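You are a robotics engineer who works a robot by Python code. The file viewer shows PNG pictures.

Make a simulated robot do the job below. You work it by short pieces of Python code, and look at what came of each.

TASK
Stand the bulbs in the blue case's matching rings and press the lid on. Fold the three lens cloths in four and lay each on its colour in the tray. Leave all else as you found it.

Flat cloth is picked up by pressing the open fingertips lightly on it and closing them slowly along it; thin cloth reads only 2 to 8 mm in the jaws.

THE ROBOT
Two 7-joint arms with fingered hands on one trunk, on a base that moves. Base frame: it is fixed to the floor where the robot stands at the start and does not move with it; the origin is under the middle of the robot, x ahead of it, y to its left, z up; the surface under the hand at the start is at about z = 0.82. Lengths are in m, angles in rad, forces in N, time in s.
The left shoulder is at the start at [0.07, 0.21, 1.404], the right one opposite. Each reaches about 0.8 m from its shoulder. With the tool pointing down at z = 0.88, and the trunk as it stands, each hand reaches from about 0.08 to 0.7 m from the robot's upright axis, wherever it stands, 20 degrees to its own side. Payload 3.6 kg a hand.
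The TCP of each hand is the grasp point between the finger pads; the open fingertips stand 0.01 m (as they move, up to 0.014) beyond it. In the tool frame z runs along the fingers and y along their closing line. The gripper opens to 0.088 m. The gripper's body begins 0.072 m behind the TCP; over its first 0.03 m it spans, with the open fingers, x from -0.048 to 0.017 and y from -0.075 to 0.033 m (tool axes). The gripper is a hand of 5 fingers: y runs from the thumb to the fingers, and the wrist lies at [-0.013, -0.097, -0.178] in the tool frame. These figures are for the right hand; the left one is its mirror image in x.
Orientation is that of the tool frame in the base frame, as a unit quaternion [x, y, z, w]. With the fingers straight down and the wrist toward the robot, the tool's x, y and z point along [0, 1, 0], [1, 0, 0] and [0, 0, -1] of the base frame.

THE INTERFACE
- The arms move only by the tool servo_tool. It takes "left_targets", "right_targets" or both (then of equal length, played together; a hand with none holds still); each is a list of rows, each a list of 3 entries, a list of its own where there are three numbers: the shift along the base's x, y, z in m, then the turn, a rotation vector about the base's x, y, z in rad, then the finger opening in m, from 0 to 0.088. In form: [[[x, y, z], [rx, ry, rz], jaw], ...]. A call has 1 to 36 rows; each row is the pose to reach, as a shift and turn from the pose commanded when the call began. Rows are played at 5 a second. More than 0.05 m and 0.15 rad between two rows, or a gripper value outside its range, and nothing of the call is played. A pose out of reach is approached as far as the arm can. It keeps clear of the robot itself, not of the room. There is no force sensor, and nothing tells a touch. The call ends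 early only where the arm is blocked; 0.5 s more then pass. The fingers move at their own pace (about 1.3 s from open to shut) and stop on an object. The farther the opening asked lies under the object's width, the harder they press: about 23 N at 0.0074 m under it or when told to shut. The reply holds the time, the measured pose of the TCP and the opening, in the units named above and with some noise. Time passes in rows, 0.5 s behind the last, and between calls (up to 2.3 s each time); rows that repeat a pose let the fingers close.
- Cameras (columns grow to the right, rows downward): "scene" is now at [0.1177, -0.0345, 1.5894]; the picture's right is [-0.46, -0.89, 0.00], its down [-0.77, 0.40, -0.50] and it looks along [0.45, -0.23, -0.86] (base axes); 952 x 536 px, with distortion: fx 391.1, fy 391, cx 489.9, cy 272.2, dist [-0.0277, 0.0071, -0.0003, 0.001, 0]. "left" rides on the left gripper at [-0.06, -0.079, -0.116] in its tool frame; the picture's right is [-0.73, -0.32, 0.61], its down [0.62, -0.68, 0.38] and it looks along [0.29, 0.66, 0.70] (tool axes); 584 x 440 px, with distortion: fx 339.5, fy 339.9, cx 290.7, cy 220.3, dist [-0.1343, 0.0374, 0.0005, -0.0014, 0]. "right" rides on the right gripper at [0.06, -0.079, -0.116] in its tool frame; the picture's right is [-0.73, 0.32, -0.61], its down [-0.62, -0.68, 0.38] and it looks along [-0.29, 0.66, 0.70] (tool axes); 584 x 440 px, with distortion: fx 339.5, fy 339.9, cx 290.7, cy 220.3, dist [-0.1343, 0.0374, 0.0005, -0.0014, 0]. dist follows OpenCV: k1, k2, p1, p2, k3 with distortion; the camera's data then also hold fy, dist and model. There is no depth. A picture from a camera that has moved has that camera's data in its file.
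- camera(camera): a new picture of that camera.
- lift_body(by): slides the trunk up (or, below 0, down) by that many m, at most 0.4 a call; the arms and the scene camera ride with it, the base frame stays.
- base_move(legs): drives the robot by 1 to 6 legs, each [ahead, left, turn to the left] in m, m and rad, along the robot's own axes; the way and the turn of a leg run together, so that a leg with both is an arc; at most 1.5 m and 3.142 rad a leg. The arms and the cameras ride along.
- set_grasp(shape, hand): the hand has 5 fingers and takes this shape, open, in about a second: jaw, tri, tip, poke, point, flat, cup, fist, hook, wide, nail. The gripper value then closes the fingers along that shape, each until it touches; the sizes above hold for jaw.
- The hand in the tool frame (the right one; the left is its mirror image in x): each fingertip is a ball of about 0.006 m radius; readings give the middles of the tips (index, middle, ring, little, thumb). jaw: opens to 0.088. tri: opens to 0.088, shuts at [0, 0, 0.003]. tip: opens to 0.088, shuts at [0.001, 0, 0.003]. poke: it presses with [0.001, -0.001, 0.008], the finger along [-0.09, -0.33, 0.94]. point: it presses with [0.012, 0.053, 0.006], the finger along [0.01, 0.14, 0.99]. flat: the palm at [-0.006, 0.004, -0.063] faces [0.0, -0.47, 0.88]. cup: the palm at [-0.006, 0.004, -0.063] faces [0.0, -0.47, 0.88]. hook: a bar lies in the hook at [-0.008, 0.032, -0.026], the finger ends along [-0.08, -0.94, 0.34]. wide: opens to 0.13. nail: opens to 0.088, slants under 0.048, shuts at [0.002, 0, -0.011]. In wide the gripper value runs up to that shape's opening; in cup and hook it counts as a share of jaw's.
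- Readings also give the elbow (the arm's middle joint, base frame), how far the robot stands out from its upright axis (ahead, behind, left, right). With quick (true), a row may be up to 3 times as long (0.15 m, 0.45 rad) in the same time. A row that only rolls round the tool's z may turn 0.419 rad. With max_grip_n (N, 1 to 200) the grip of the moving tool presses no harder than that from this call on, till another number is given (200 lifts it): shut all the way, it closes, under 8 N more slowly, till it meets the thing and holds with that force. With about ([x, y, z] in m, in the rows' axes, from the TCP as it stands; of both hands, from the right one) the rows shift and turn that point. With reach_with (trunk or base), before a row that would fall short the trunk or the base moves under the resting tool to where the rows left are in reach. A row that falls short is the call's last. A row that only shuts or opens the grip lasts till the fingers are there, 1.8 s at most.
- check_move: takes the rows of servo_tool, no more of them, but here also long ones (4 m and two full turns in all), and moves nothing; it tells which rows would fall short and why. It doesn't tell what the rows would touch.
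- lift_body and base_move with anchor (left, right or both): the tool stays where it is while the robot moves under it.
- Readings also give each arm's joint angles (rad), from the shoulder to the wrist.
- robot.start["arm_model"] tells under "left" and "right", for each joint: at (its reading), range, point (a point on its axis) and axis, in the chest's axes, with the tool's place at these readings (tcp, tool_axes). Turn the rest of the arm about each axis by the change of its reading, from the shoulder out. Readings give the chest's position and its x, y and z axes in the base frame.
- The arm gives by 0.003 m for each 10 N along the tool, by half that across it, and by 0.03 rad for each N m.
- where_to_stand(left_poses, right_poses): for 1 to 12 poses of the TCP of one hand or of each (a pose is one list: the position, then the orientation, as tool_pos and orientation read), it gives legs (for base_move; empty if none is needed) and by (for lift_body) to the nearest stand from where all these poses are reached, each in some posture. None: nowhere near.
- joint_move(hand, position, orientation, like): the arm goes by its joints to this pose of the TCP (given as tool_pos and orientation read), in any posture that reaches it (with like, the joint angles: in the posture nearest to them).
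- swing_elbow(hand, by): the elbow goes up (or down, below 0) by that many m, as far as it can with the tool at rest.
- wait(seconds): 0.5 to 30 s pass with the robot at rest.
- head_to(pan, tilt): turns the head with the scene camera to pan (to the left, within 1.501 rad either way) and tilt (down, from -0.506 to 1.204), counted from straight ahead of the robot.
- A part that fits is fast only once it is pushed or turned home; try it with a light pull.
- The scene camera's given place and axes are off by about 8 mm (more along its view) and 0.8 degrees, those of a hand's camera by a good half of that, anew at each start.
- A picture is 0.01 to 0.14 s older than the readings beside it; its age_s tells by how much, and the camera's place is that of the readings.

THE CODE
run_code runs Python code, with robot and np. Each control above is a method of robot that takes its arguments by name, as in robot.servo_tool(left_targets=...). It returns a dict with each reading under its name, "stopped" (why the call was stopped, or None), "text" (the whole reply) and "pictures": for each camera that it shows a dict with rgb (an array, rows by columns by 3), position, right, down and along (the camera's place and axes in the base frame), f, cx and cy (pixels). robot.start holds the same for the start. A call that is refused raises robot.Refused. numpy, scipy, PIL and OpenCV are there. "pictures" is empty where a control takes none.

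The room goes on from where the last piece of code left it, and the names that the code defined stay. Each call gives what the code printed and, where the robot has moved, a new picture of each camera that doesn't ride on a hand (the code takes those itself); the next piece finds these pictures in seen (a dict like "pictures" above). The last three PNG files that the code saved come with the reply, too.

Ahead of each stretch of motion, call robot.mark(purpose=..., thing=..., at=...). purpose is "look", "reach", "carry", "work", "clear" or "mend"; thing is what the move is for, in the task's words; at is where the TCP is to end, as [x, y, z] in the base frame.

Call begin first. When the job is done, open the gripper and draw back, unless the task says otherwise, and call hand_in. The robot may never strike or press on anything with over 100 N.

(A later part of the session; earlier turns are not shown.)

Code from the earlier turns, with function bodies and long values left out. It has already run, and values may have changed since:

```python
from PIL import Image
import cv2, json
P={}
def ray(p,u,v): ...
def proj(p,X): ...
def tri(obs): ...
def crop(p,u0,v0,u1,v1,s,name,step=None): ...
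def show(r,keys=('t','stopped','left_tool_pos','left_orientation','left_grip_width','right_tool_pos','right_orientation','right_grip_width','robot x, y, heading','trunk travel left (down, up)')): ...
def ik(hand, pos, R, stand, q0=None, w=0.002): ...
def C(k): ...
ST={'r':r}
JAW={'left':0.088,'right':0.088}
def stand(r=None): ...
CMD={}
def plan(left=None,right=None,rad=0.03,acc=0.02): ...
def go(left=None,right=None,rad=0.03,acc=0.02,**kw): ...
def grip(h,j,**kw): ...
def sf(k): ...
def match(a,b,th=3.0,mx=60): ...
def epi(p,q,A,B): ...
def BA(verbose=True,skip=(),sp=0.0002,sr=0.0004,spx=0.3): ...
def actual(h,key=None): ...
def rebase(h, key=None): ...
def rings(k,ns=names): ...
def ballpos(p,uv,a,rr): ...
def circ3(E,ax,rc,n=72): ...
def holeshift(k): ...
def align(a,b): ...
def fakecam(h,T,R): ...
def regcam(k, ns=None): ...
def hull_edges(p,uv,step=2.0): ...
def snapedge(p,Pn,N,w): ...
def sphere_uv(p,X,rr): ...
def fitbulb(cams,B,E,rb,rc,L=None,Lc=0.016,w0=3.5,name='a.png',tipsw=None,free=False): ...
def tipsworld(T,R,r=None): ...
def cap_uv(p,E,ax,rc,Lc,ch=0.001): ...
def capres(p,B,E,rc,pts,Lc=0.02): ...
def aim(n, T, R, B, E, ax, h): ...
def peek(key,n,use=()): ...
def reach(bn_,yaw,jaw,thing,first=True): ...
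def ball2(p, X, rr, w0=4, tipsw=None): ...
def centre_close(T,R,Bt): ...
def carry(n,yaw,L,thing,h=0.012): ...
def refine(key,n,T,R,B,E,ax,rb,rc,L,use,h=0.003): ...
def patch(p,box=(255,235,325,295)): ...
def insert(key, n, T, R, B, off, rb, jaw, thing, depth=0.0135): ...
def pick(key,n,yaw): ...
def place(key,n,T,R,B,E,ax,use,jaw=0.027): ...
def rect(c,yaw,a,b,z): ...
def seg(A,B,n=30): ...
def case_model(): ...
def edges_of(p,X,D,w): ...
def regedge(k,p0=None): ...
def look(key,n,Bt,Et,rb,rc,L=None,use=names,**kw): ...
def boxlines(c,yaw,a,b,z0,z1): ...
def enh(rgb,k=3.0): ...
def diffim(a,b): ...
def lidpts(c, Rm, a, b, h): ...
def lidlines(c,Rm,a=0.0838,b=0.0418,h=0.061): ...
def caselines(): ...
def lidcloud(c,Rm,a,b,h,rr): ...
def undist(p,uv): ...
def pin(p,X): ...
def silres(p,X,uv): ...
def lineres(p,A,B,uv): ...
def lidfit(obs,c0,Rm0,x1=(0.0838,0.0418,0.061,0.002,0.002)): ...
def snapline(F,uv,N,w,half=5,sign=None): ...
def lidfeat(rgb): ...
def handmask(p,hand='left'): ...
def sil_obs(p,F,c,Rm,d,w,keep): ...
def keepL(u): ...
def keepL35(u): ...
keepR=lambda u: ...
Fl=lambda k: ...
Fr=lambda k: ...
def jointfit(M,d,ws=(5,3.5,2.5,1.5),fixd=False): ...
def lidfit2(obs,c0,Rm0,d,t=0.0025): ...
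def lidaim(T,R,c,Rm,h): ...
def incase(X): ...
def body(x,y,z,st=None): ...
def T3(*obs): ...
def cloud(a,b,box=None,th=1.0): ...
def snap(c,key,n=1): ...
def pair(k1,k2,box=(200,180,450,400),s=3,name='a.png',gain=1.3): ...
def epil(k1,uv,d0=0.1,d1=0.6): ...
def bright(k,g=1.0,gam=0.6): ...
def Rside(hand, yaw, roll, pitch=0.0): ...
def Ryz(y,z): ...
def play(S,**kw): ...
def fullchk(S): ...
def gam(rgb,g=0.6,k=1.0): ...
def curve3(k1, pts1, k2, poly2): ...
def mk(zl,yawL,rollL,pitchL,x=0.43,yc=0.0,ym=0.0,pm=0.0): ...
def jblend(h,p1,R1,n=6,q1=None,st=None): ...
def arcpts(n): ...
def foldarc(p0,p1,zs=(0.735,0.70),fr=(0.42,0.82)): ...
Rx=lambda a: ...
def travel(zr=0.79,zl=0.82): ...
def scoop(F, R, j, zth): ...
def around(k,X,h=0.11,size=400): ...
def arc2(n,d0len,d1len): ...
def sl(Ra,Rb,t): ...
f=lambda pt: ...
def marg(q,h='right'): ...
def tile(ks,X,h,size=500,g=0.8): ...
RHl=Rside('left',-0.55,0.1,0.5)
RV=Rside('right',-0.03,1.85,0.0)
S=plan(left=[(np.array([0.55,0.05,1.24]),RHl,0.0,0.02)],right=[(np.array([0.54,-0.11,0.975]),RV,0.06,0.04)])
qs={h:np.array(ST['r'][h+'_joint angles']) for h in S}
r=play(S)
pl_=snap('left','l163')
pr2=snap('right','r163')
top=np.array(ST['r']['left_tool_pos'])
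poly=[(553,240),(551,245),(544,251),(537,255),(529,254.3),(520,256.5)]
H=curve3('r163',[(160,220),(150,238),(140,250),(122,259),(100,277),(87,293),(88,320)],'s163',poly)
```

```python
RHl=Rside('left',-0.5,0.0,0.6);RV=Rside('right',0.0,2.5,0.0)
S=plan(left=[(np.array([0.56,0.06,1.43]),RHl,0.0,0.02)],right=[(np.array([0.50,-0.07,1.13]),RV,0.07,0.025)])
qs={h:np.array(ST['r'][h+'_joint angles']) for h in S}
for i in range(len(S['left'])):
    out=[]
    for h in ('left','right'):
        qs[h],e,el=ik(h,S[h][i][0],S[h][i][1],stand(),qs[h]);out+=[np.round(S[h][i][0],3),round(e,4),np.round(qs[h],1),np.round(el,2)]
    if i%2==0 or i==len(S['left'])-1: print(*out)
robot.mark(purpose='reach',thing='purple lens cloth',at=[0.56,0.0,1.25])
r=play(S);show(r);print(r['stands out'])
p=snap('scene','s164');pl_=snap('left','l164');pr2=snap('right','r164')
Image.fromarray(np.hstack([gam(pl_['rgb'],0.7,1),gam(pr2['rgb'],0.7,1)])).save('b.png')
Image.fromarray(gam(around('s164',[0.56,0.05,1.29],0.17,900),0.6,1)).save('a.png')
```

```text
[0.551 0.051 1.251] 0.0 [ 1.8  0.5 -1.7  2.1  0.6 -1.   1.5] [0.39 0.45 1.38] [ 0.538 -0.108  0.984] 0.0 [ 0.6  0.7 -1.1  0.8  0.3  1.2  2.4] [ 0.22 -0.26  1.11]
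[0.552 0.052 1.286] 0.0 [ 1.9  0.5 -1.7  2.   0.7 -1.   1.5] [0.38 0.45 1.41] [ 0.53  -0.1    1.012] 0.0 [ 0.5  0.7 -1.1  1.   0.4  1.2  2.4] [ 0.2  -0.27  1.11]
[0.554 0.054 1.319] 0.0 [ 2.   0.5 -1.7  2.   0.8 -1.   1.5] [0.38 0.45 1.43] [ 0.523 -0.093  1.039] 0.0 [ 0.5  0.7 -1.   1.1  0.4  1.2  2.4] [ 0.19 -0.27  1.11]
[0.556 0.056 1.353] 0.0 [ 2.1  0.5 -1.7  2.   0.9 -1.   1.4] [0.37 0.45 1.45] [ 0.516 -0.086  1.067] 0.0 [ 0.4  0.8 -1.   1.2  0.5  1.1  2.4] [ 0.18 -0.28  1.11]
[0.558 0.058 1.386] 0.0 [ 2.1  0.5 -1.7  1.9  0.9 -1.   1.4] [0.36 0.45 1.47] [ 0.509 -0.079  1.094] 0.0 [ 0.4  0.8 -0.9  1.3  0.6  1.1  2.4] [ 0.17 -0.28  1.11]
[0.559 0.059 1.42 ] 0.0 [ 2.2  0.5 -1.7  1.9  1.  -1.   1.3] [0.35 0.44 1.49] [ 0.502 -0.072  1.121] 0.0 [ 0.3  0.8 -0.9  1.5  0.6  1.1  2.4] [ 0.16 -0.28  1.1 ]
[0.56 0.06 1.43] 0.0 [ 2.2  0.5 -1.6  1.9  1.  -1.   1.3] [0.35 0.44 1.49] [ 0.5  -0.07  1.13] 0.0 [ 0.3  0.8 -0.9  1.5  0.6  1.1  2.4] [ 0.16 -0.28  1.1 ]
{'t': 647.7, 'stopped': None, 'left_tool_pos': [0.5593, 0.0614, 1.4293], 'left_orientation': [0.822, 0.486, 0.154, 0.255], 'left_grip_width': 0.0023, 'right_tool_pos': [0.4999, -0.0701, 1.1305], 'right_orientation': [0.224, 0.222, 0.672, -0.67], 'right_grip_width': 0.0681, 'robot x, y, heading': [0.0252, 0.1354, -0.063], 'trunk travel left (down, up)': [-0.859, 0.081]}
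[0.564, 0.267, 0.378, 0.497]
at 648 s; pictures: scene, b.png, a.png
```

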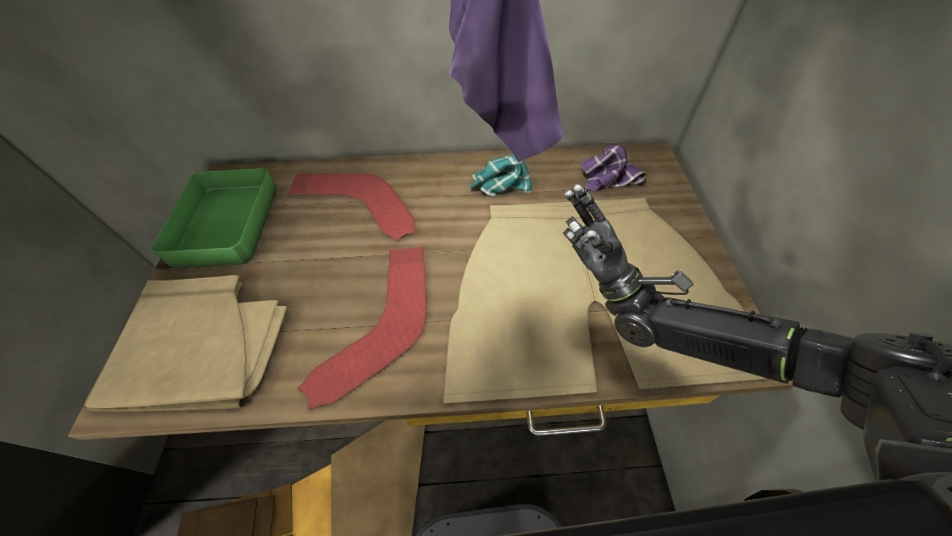

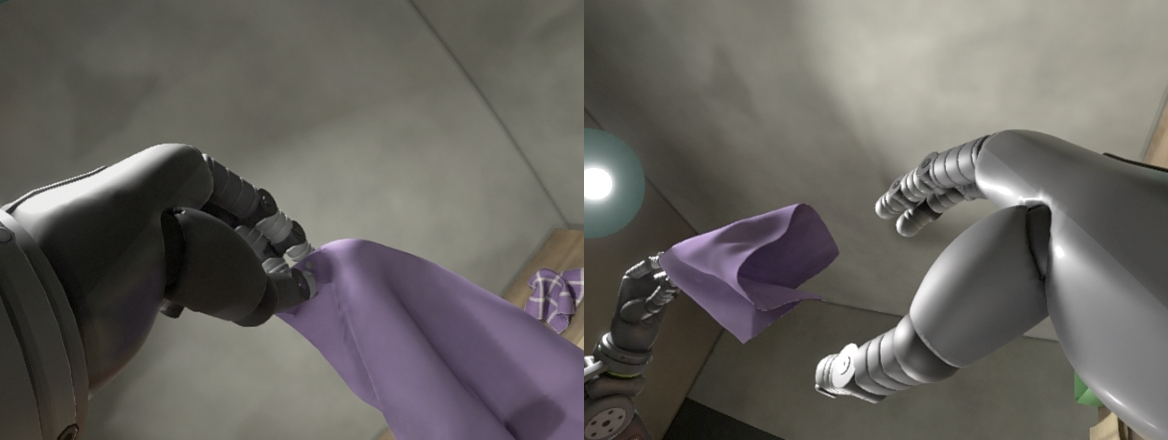

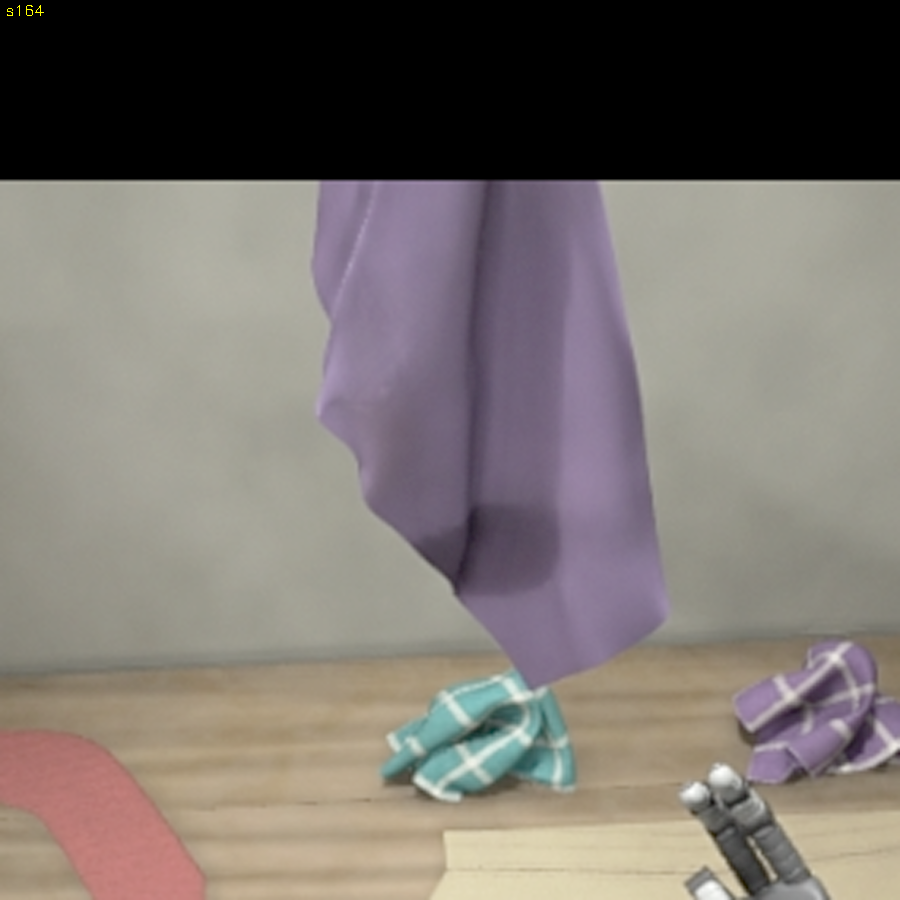

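```python
print(ST['r']['right_joint angles'])
crop(gam(P['r164']['rgb'],0.55,1),60,185,275,355,5,'a.png')
crop(gam(P['s164']['rgb'],0.5,1),435,0,580,175,6,'b.png')
```

```text
[0.627, 0.869, -1.375, 1.517, 0.977, 1.239, 2.218]
at 648 s; pictures: a.png, b.png
```

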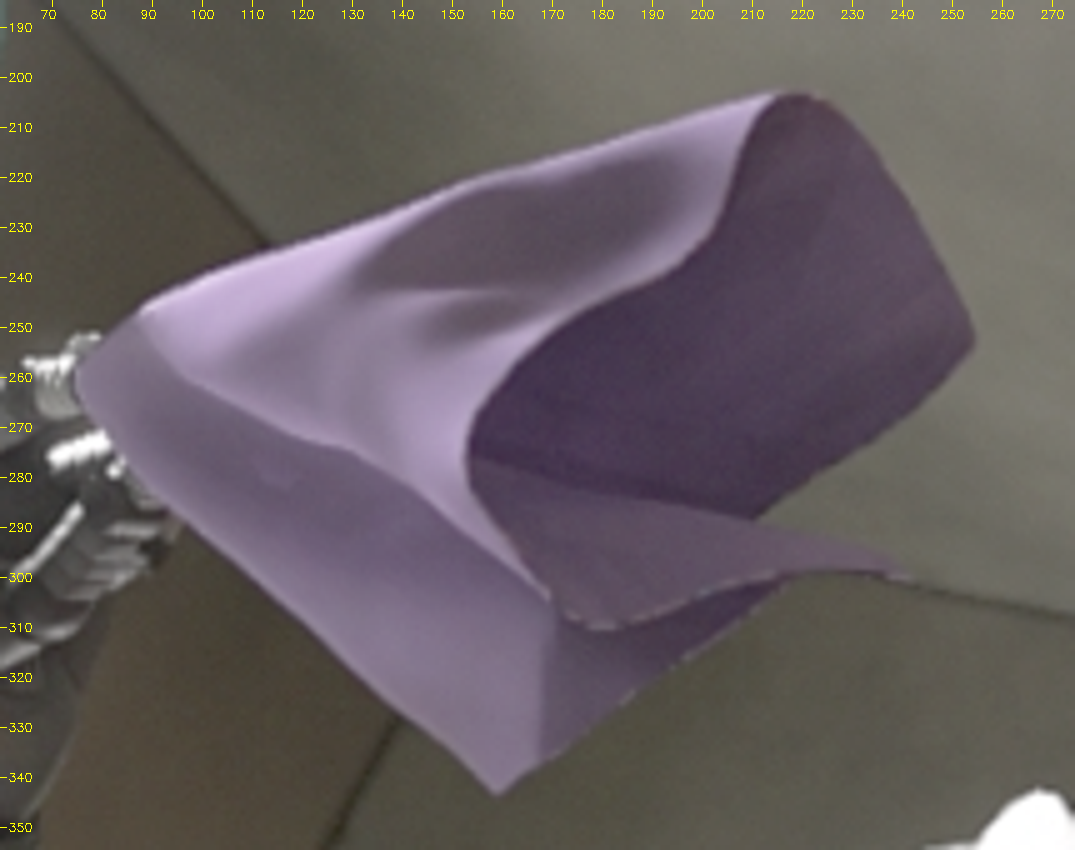

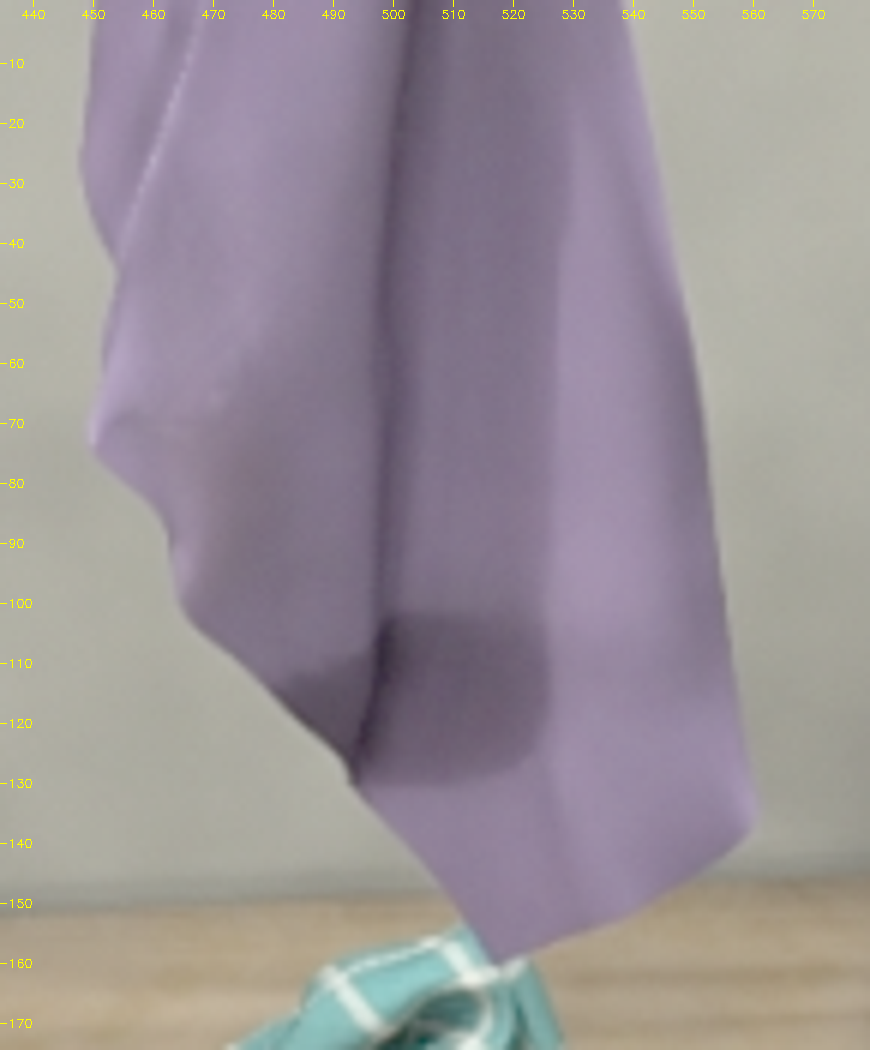

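```python
top=np.array(ST['r']['left_tool_pos']);top0=np.array(P['r163']['r']['left_tool_pos'])
print('c1',T3(('r164',242,301),('s164',517,160.5)))
curve3('r164',[(215,299),(195,306),(180,311),(165,298),(155,282),(154,268),(163,255)],'s164',[(517,160.5),(528,156.5),(538,152.5),(550,145),(558,140),(561,136),(560,128)])
c1=T3(('r164',242,301),('s164',517,160.5))[0];c1o=T3(('r163',166,336),('s163',520,256.5))[0];print(c1-top,c1o-top0)
q_=dict(C('r163'));q_['position']=np.array(q_['position'])+(c1-c1o);P['rx163']=q_
print(np.round(np.array(q_['position'])-c1,3),np.round(np.array(C('r164')['position'])-c1,3))
Cold=C
def T3x(*obs):
    X,e=tri([(P[k] if k=='rx163' else Cold(k),u,v) for k,u,v in obs]);return np.round(X,4),round(float(np.abs(e).max()),1)
for n,a,b in [('c2',(180,280),(254,252)),('crest',(170,211),(218,203)),('knee',(143,248),(200,233)),('near',(85,300),(153,275)),('bend',(100,337),(179,311)),('c3',(7,338),(159,343))]:
    X,e=T3x(('rx163',*a),('r164',*b));print(n,X,e,round(np.linalg.norm(X-top),3))
print(T3(('r164',159,343),('s164',450,74)),T3(('r164',159,343),('s164',465,100)),T3(('r164',168,337),('s164',493,129)))
```

```text
c1 (array([0.5351, 0.018 , 1.2029]), np.float64(0.4))
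(215, 299) [0.5253 0.0055 1.2161] [529. 156.] 0.0
(195, 306) [0.515  0.0026 1.2263] [535. 154.] 0.1
(180, 311) [0.5077 0.0005 1.2339] [538. 152.] 0.1
(165, 298) [ 0.5087 -0.0117  1.2412] [549. 145.] 0.1
(155, 282) [ 0.5126 -0.0235  1.246 ] [559. 138.] 0.1
(154, 268) [ 0.5216 -0.0264  1.2518] [560. 129.] 0.1
(163, 255) [ 0.5306 -0.0307  1.2474] [560. 128.] 1.2
[-0.0242 -0.0434 -0.2264] [-0.0207 -0.0471 -0.2254]
[-0.07  -0.231 -0.012] [-0.113 -0.2   -0.123]
c2 [0.5791 0.0182 1.2143] 4.1 0.22
crest [ 0.5981 -0.0203  1.2428] 0.9 0.207
knee [ 0.5648 -0.0187  1.2417] 0.4 0.204
near [ 0.5165 -0.0277  1.2467] 2.4 0.208
bend [0.5102 0.0019 1.2354] 3.2 0.209
c3 [0.5014 0.0744 1.3007] 8.4 0.142
(array([0.5165, 0.0966, 1.324 ]), np.float64(5.3)) (array([0.509 , 0.0815, 1.305 ]), np.float64(0.7)) (array([0.5057, 0.053 , 1.2732]), np.float64(1.1))
at 648 s; pictures: none, as the robot has not moved
```

```python
q0=np.array(ST['r']['right_joint angles']);st=stand()
tC=np.array([0.5265,0.018,1.2175])
for a in ((0,2.5,0),(-0.15,2.55,-0.15),(-0.2,2.6,-0.3),(-0.3,2.4,-0.2)):
    R_=Rside('right',*a);q,e,el=ik('right',tC,R_,st,q0);print(a,round(e,4),marg(q),np.round(q,2),np.round(el,2),np.round(R_[:,1],2),np.round(R_[:,2],2))
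# way back to fingers down
q=q0
for t in np.linspace(0,1,9):
    R_=Rside('right',-0.15*(1-t)+0.1*t,2.55+(0.4-2.55)*t,-0.15+0.55*t);pos=tC+(np.array([0.53,-0.07,1.24])-tC)*t
    q,e,el=ik('right',pos,R_,st,q);print(round(t,2),round(e,4),np.round(q,2),np.round(el,2))
```

```text
(0, 2.5, 0) 0.0 0.61 [ 0.54  0.71 -1.03  1.74  0.95  0.81  2.08] [ 0.21 -0.27  1.12] [1. 0. 0.] [0.  0.6 0.8]
(-0.15, 2.55, -0.15) 0.0 0.52 [ 0.48  0.6  -0.92  1.64  0.79  0.89  2.11] [ 0.21 -0.24  1.09] [ 0.99 -0.07  0.12] [-0.07  0.57  0.82]
(-0.2, 2.6, -0.3) 0.0 0.39 [ 0.49  0.5  -0.86  1.49  0.59  1.02  2.25] [ 0.22 -0.22  1.09] [ 0.97 -0.04  0.25] [-0.19  0.54  0.82]
(-0.3, 2.4, -0.2) 0.0 0.62 [ 0.47  0.67 -0.92  1.72  0.85  0.79  1.91] [ 0.2  -0.26  1.1 ] [ 0.98 -0.16  0.15] [0.01 0.69 0.72]
0.0 0.0 [ 0.48  0.6  -0.92  1.64  0.79  0.89  2.11] [ 0.21 -0.24  1.09]
0.12 0.0 [ 0.62  0.84 -1.1   1.79  0.97  0.73  1.97] [ 0.21 -0.3   1.15]
0.25 0.0 [ 0.78  1.03 -1.21  1.91  1.07  0.54  1.87] [ 0.2  -0.34  1.2 ]
0.38 0.0 [ 0.92  1.16 -1.27  2.01  1.11  0.3   1.8 ] [ 0.19 -0.36  1.24]
0.5 0.0 [ 1.13  1.25 -1.37  2.08  1.22  0.06  1.63] [ 0.18 -0.37  1.28]
0.62 0.0 [ 0.57  1.12 -0.56  2.14  1.26 -0.49  1.31] [ 0.17 -0.35  1.21]
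0.75 0.0 [ 0.88  1.22 -0.82  2.18  1.1  -0.6   1.4 ] [ 0.17 -0.36  1.26]
0.88 0.0 [ 1.18  1.25 -1.09  2.23  0.97 -0.74  1.4 ] [ 0.18 -0.37  1.29]
1.0 0.0 [ 1.41  1.24 -1.29  2.27  0.85 -0.87  1.34] [ 0.19 -0.37  1.31]
at 648 s; pictures: none, as the robot has not moved
```

```python
RC=Rside('right',-0.2,2.6,-0.25)
robot.mark(purpose='reach',thing='purple lens cloth',at=tC.tolist())
r=go(right=[(tC-0.045*RC[:,2],RC,0.05,0.03)]);show(r)
p=snap('scene','s165');pr2=snap('right','r165')
crop(gam(pr2['rgb'],0.55,1),100,150,400,400,4,'a.png')
crop(gam(p['rgb'],0.5,1),470,90,610,230,7,'b.png')
print(proj(C('r165'),np.array([c1,tC])),proj(C('s165'),np.array([c1,tC])))
```

```text
{'t': 650.2, 'stopped': None, 'left_tool_pos': [0.5592, 0.0619, 1.4293], 'left_orientation': [0.822, 0.486, 0.154, 0.255], 'left_grip_width': 0.0023, 'right_tool_pos': [0.5336, -0.0059, 1.1806], 'right_orientation': [0.13, 0.262, 0.719, -0.63], 'right_grip_width': 0.0504, 'robot x, y, heading': [0.0252, 0.1354, -0.063], 'trunk travel left (down, up)': [-0.859, 0.081]}
[[269.5111 299.3135]
 [238.2189 303.4032]] [[517.0409 160.5975]
 [519.254  155.2888]]
at 650 s; pictures: scene, a.png, b.png
```

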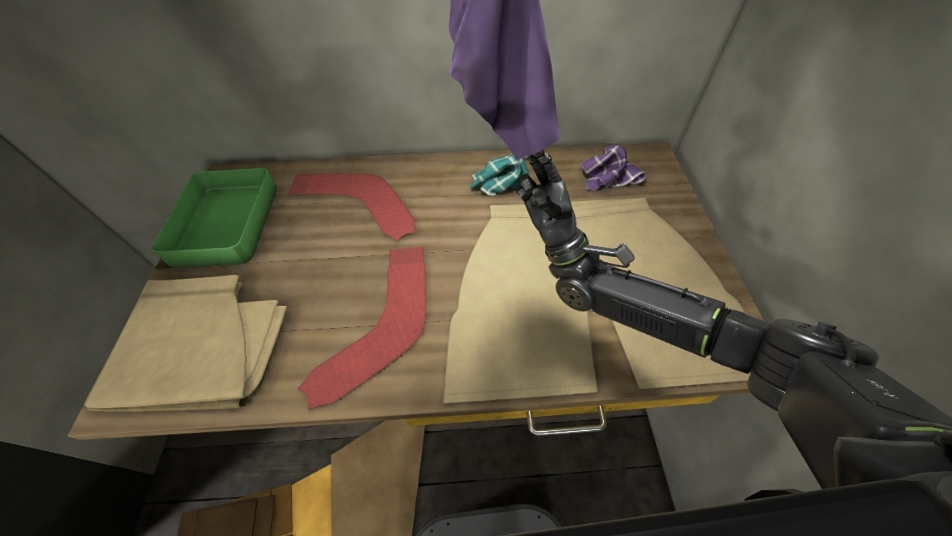

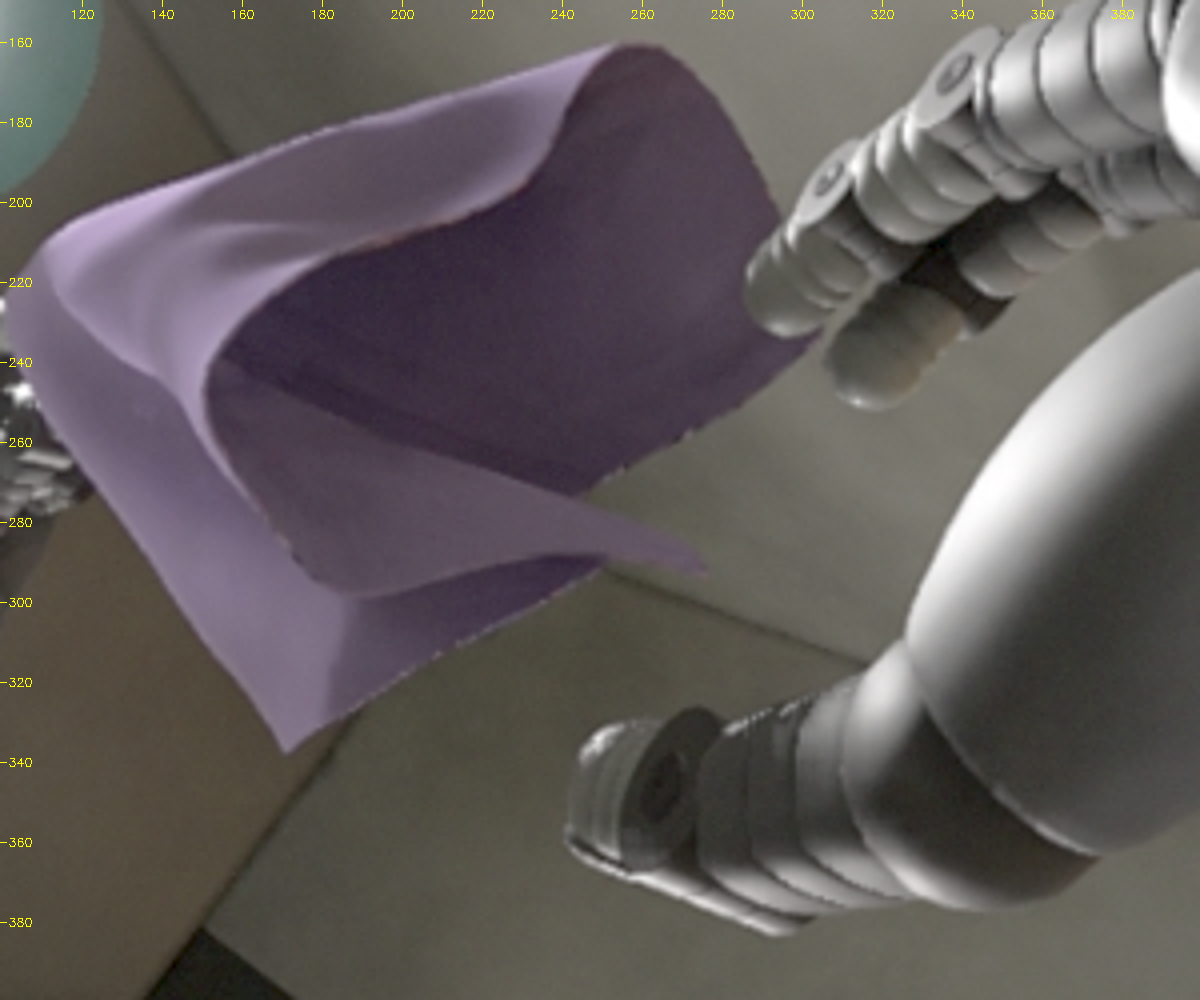

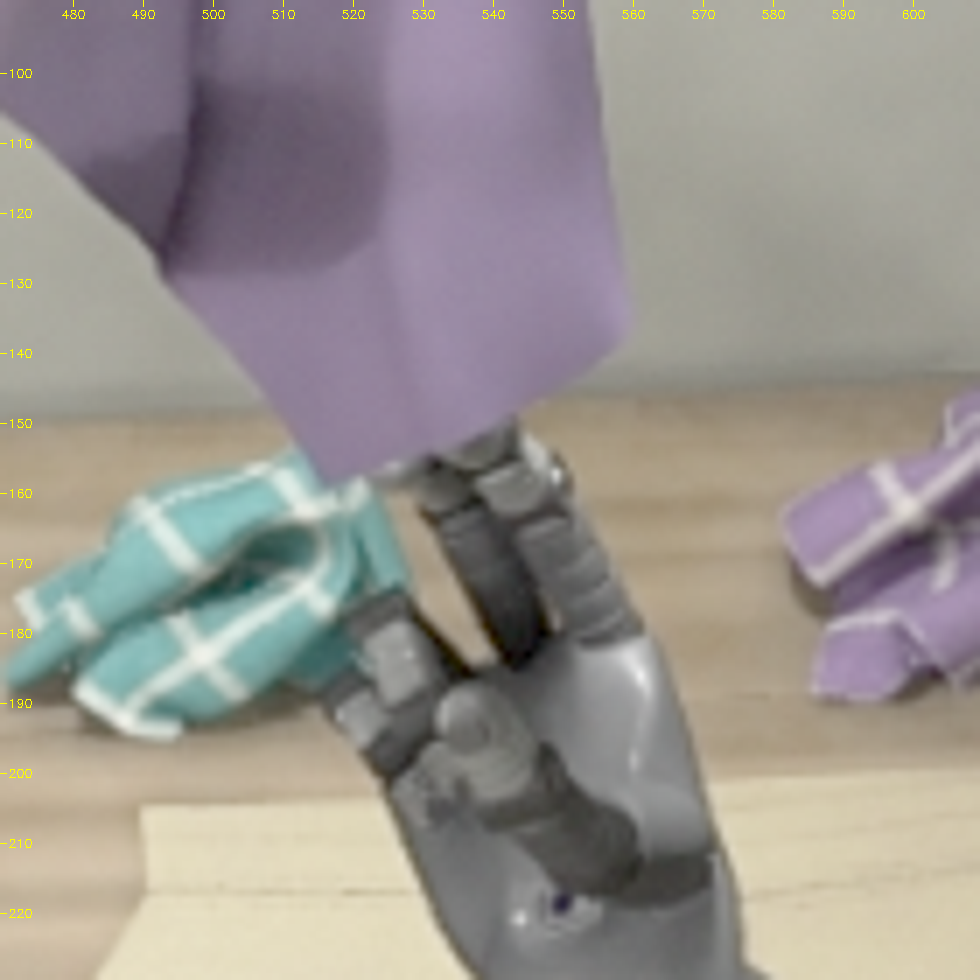

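```python
import inspect
snap('scene','s166');snap('right','r166');snap('left','l166')
show(ST['r'])
Image.fromarray(P['s166']['rgb']).save('a.png')
crop(P['r166'],0,0,584,440,2,'b.png')
crop(P['s166'],420,0,640,240,4,'c.png')
print(CMD.keys(),JAW, tC if 'tC' in globals() else None)
```

```text
{'t': 650.2, 'stopped': None, 'left_tool_pos': [0.5592, 0.0619, 1.4293], 'left_orientation': [0.822, 0.486, 0.154, 0.255], 'left_grip_width': 0.0023, 'right_tool_pos': [0.5336, -0.0059, 1.1806], 'right_orientation': [0.13, 0.262, 0.719, -0.63], 'right_grip_width': 0.0504, 'robot x, y, heading': [0.0252, 0.1354, -0.063], 'trunk travel left (down, up)': [-0.859, 0.081]}
dict_keys(['left', 'right']) {'left': 0.0, 'right': 0.05} [0.5265 0.018  1.2175]
at 650 s; pictures: a.png, b.png, c.png
```

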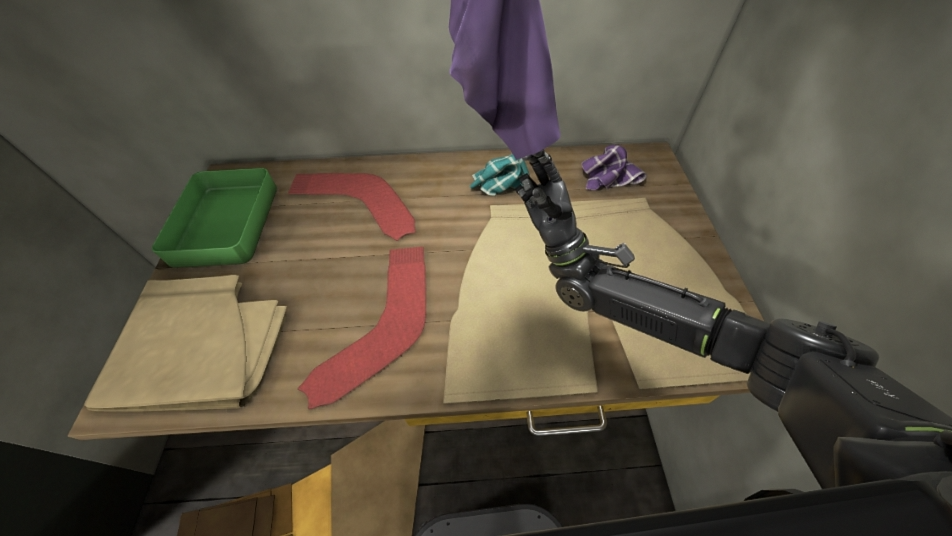

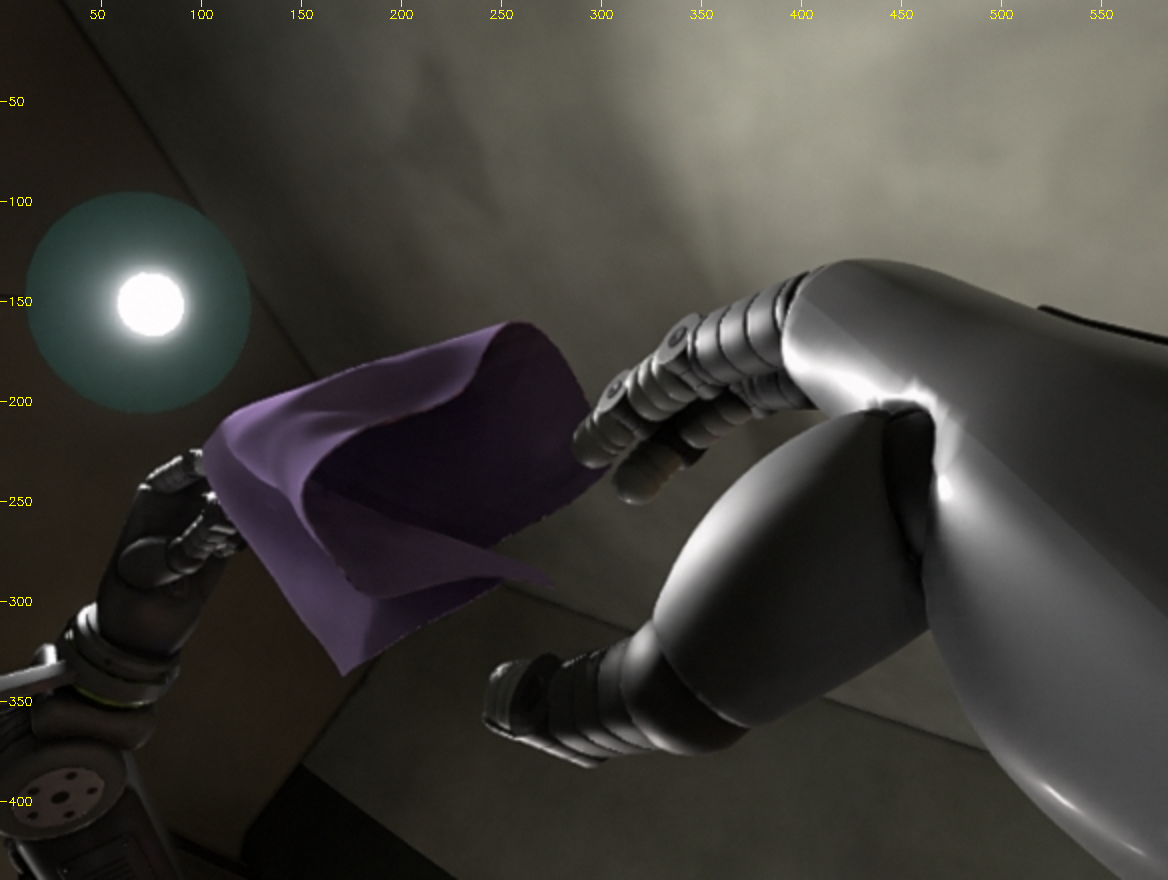

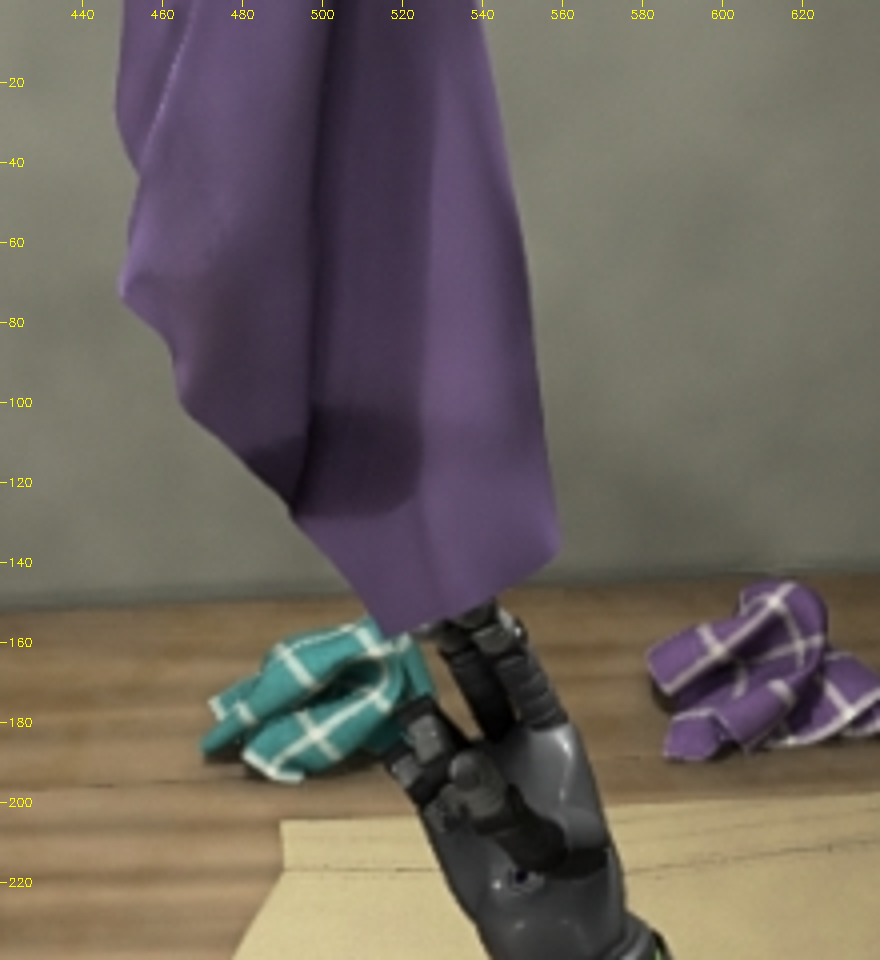

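```python
print(T3(('r166',276,293),('s166',516.5,158.5)))
for j in (0.05,0.0):
    f=RC@np.array([0.0,j/2+0.006,0.003]);t=RC@np.array([0,-(j/2+0.0065),0.0025])
    print(j,np.round(tC+f,3),np.round(tC+t,3))
print(np.round(RC,2))
crop(P['r166'],150,140,340,380,5,'b.png')
im=gam(P['r166']['rgb'],0.6,1.2)
crop(im,150,140,340,380,5,'c.png')
```

```text
(array([0.5399, 0.0178, 1.2021]), np.float64(0.4))
0.05 [0.556 0.018 1.227] [0.495 0.021 1.213]
0.0 [0.532 0.019 1.221] [0.52  0.02  1.218]
[[-0.17  0.97 -0.14]
 [-0.84 -0.07  0.54]
 [ 0.52  0.21  0.83]]
at 650 s; pictures: b.png, c.png
```

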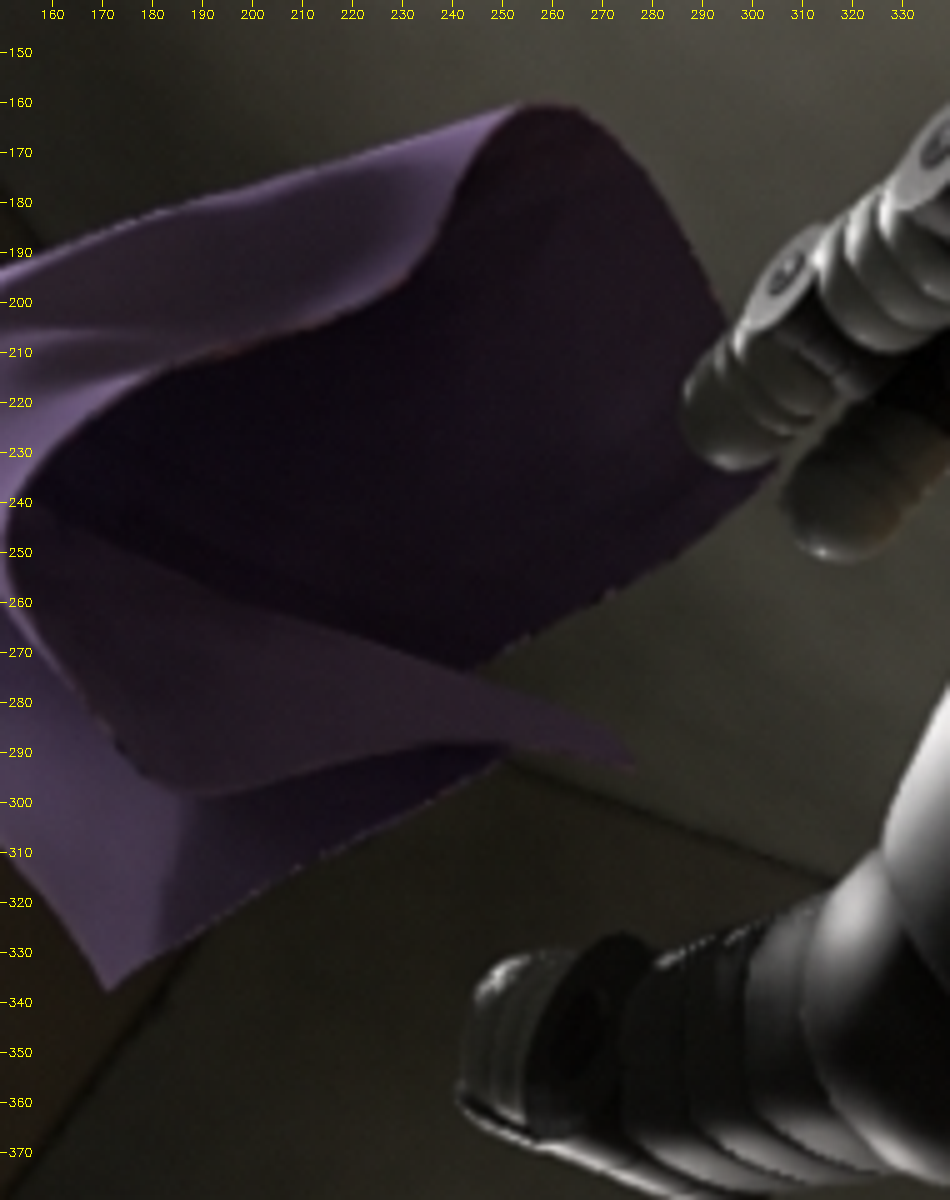

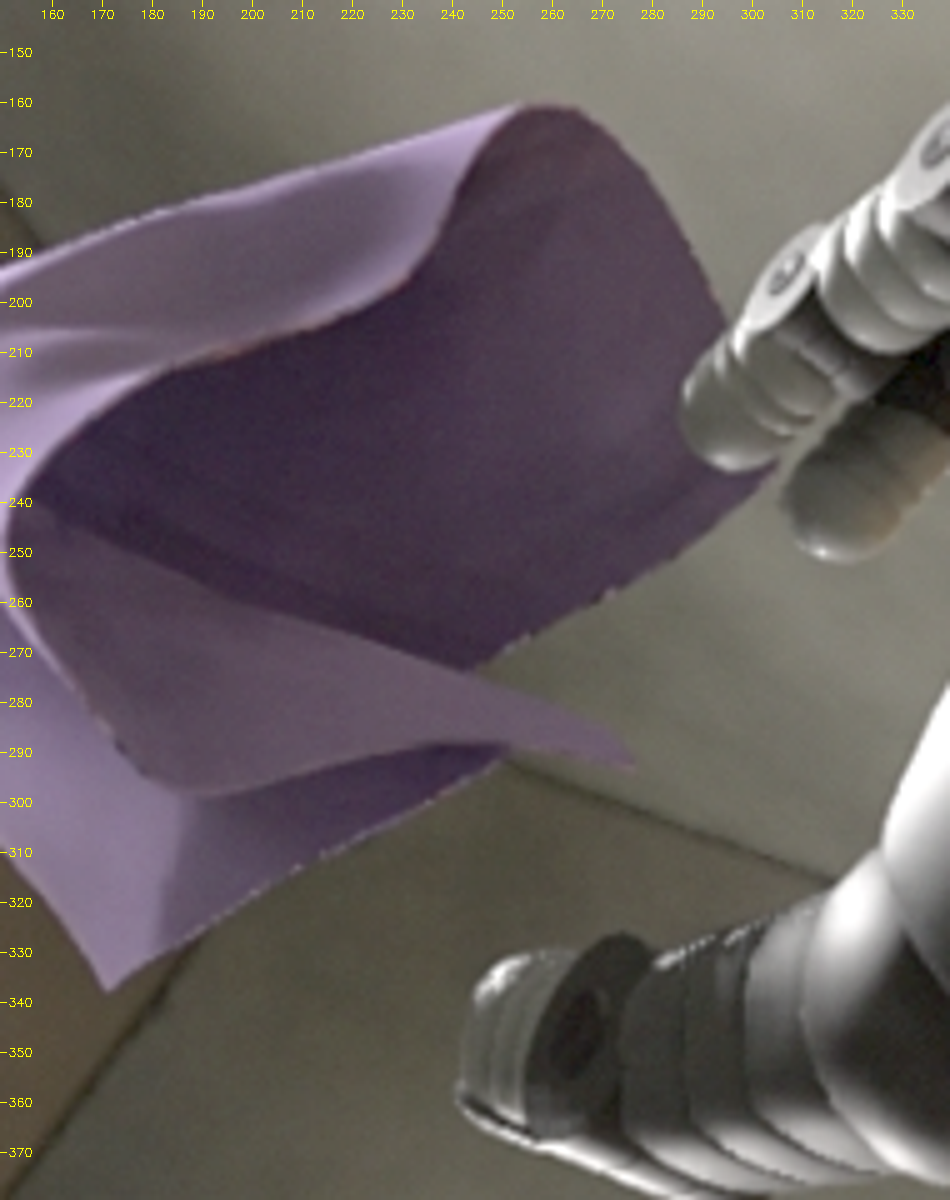

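```python
tC=np.array([0.529,0.018,1.2165])
robot.mark(purpose='reach',thing='purple lens cloth',at=tC.tolist())
go(right=[(tC,RC,0.05,0.06)])
snap('right','r167');snap('scene','s167')
Image.fromarray(np.hstack([gam(P['r167']['rgb'],0.7,1.1),cv2.resize(P['s167']['rgb'][60:220,440:600],(440,440),interpolation=cv2.INTER_CUBIC)])).save('a.png')
```

```text
at 651 s; pictures: scene, a.png
```

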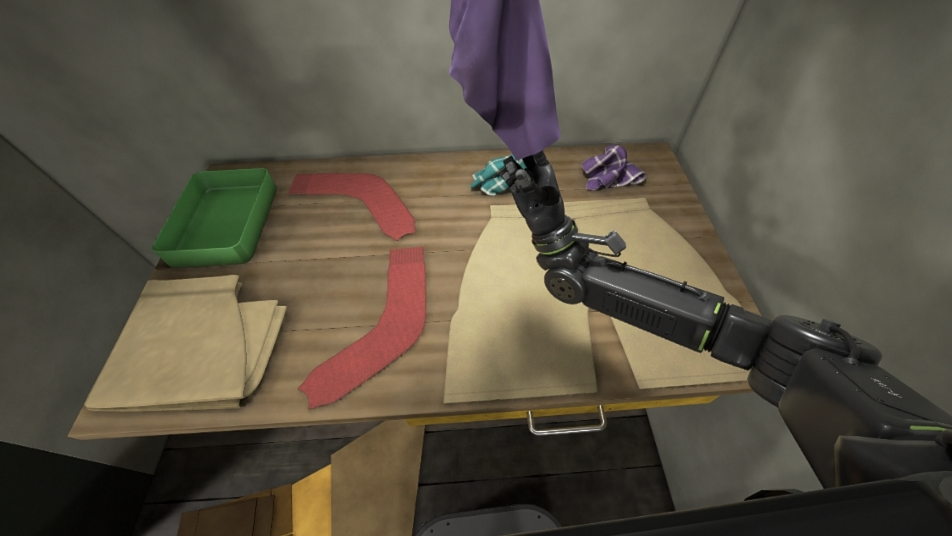

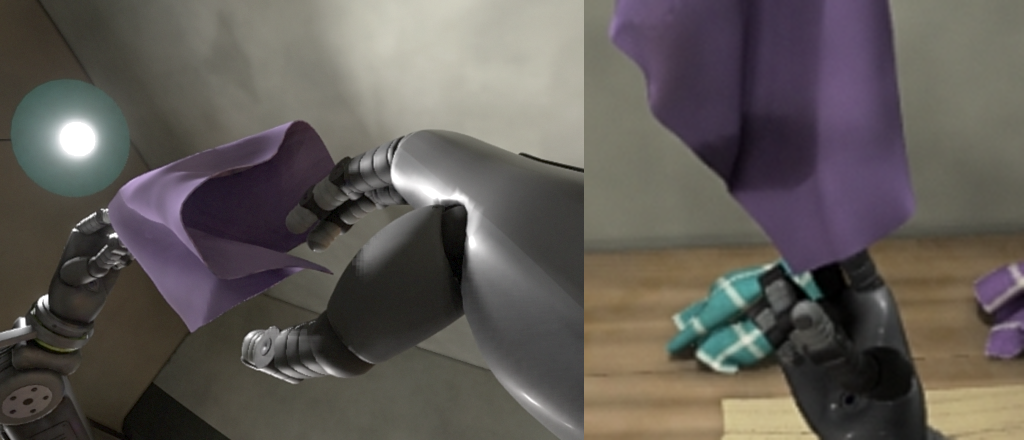

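```python
r=grip('right',0.0,max_grip_n=14);show(r)
snap('right','r168');snap('scene','s168')
Image.fromarray(np.hstack([gam(P['r168']['rgb'],0.7,1.1),cv2.resize(P['s168']['rgb'][60:220,440:600],(440,440),interpolation=cv2.INTER_CUBIC)])).save('a.png')
crop(gam(P['r168']['rgb'],0.7,1.1),200,180,380,340,5,'b.png')
```

```text
{'t': 653.5, 'stopped': None, 'left_tool_pos': [0.5593, 0.061, 1.4298], 'left_orientation': [0.821, 0.487, 0.154, 0.255], 'left_grip_width': 0.0023, 'right_tool_pos': [0.5287, 0.0185, 1.2163], 'right_orientation': [0.13, 0.262, 0.719, -0.63], 'right_grip_width': 0.0001, 'robot x, y, heading': [0.0252, 0.1354, -0.063], 'trunk travel left (down, up)': [-0.859, 0.081]}
at 654 s; pictures: scene, a.png, b.png
```

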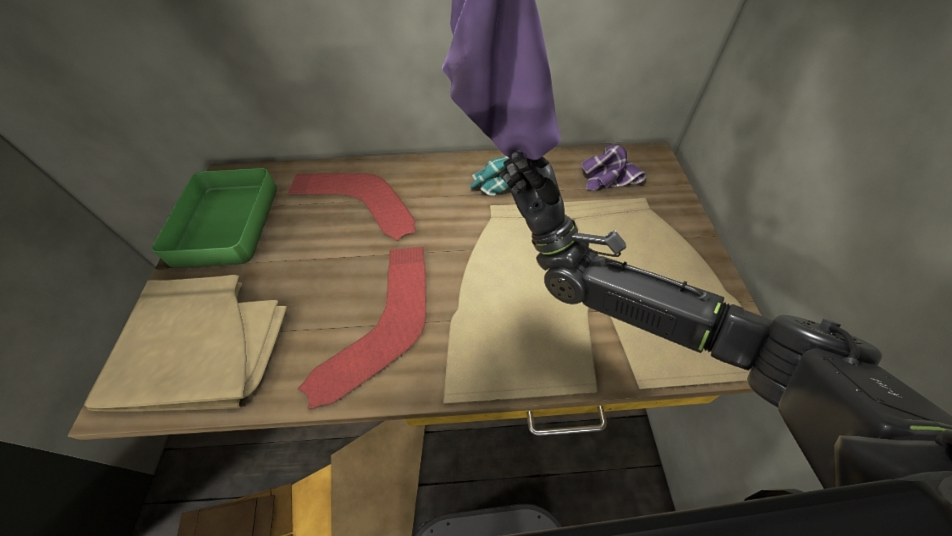

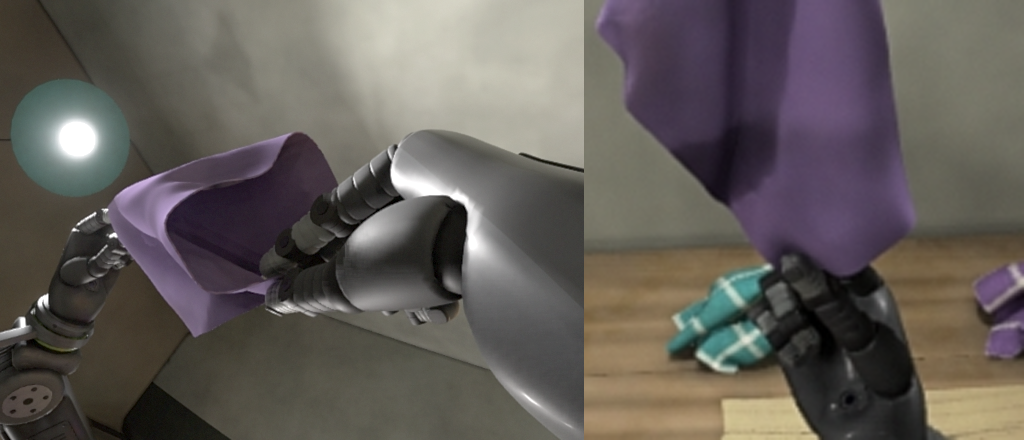

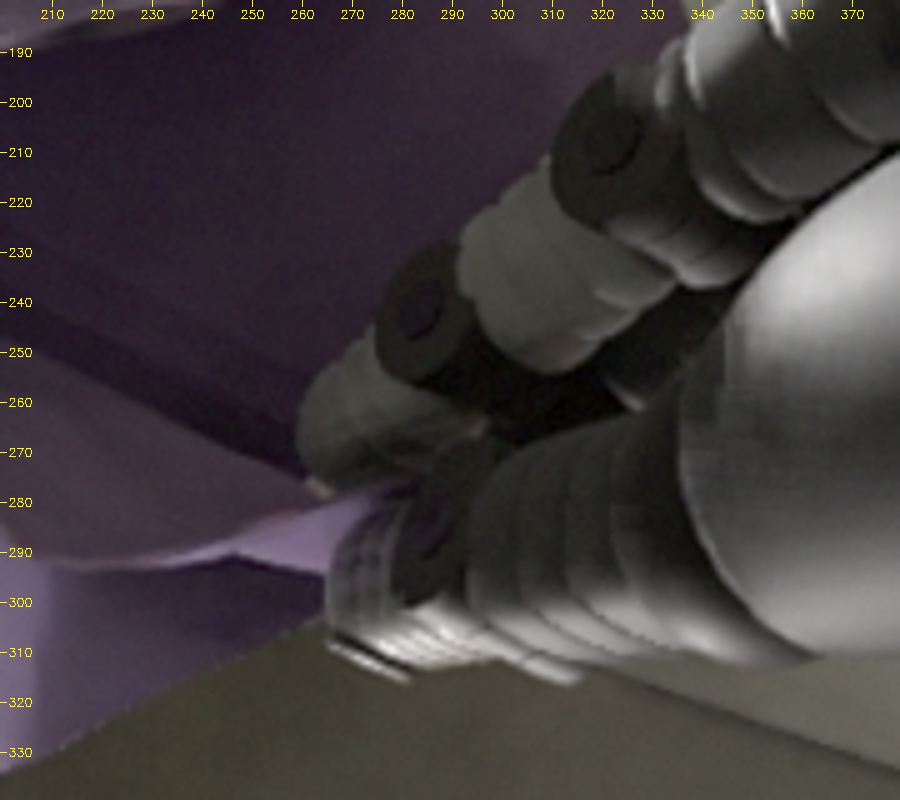

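```python
w=[]
for i in range(5):
    r=robot.camera(camera='left');w.append((r.get('right_grip_width'),r.get('left_grip_width')))
print(w)
print(r['text'][:1500])
snap('left','l168')
Image.fromarray(gam(P['l168']['rgb'],0.7,1.1)).save('a.png')
crop(gam(P['s168']['rgb'],0.6,1.2),480,120,570,210,10,'b.png')
```

```text
[(None, None), (None, None), (None, None), (None, None), (None, None)]
taken
at 655 s; pictures: a.png, b.png
```

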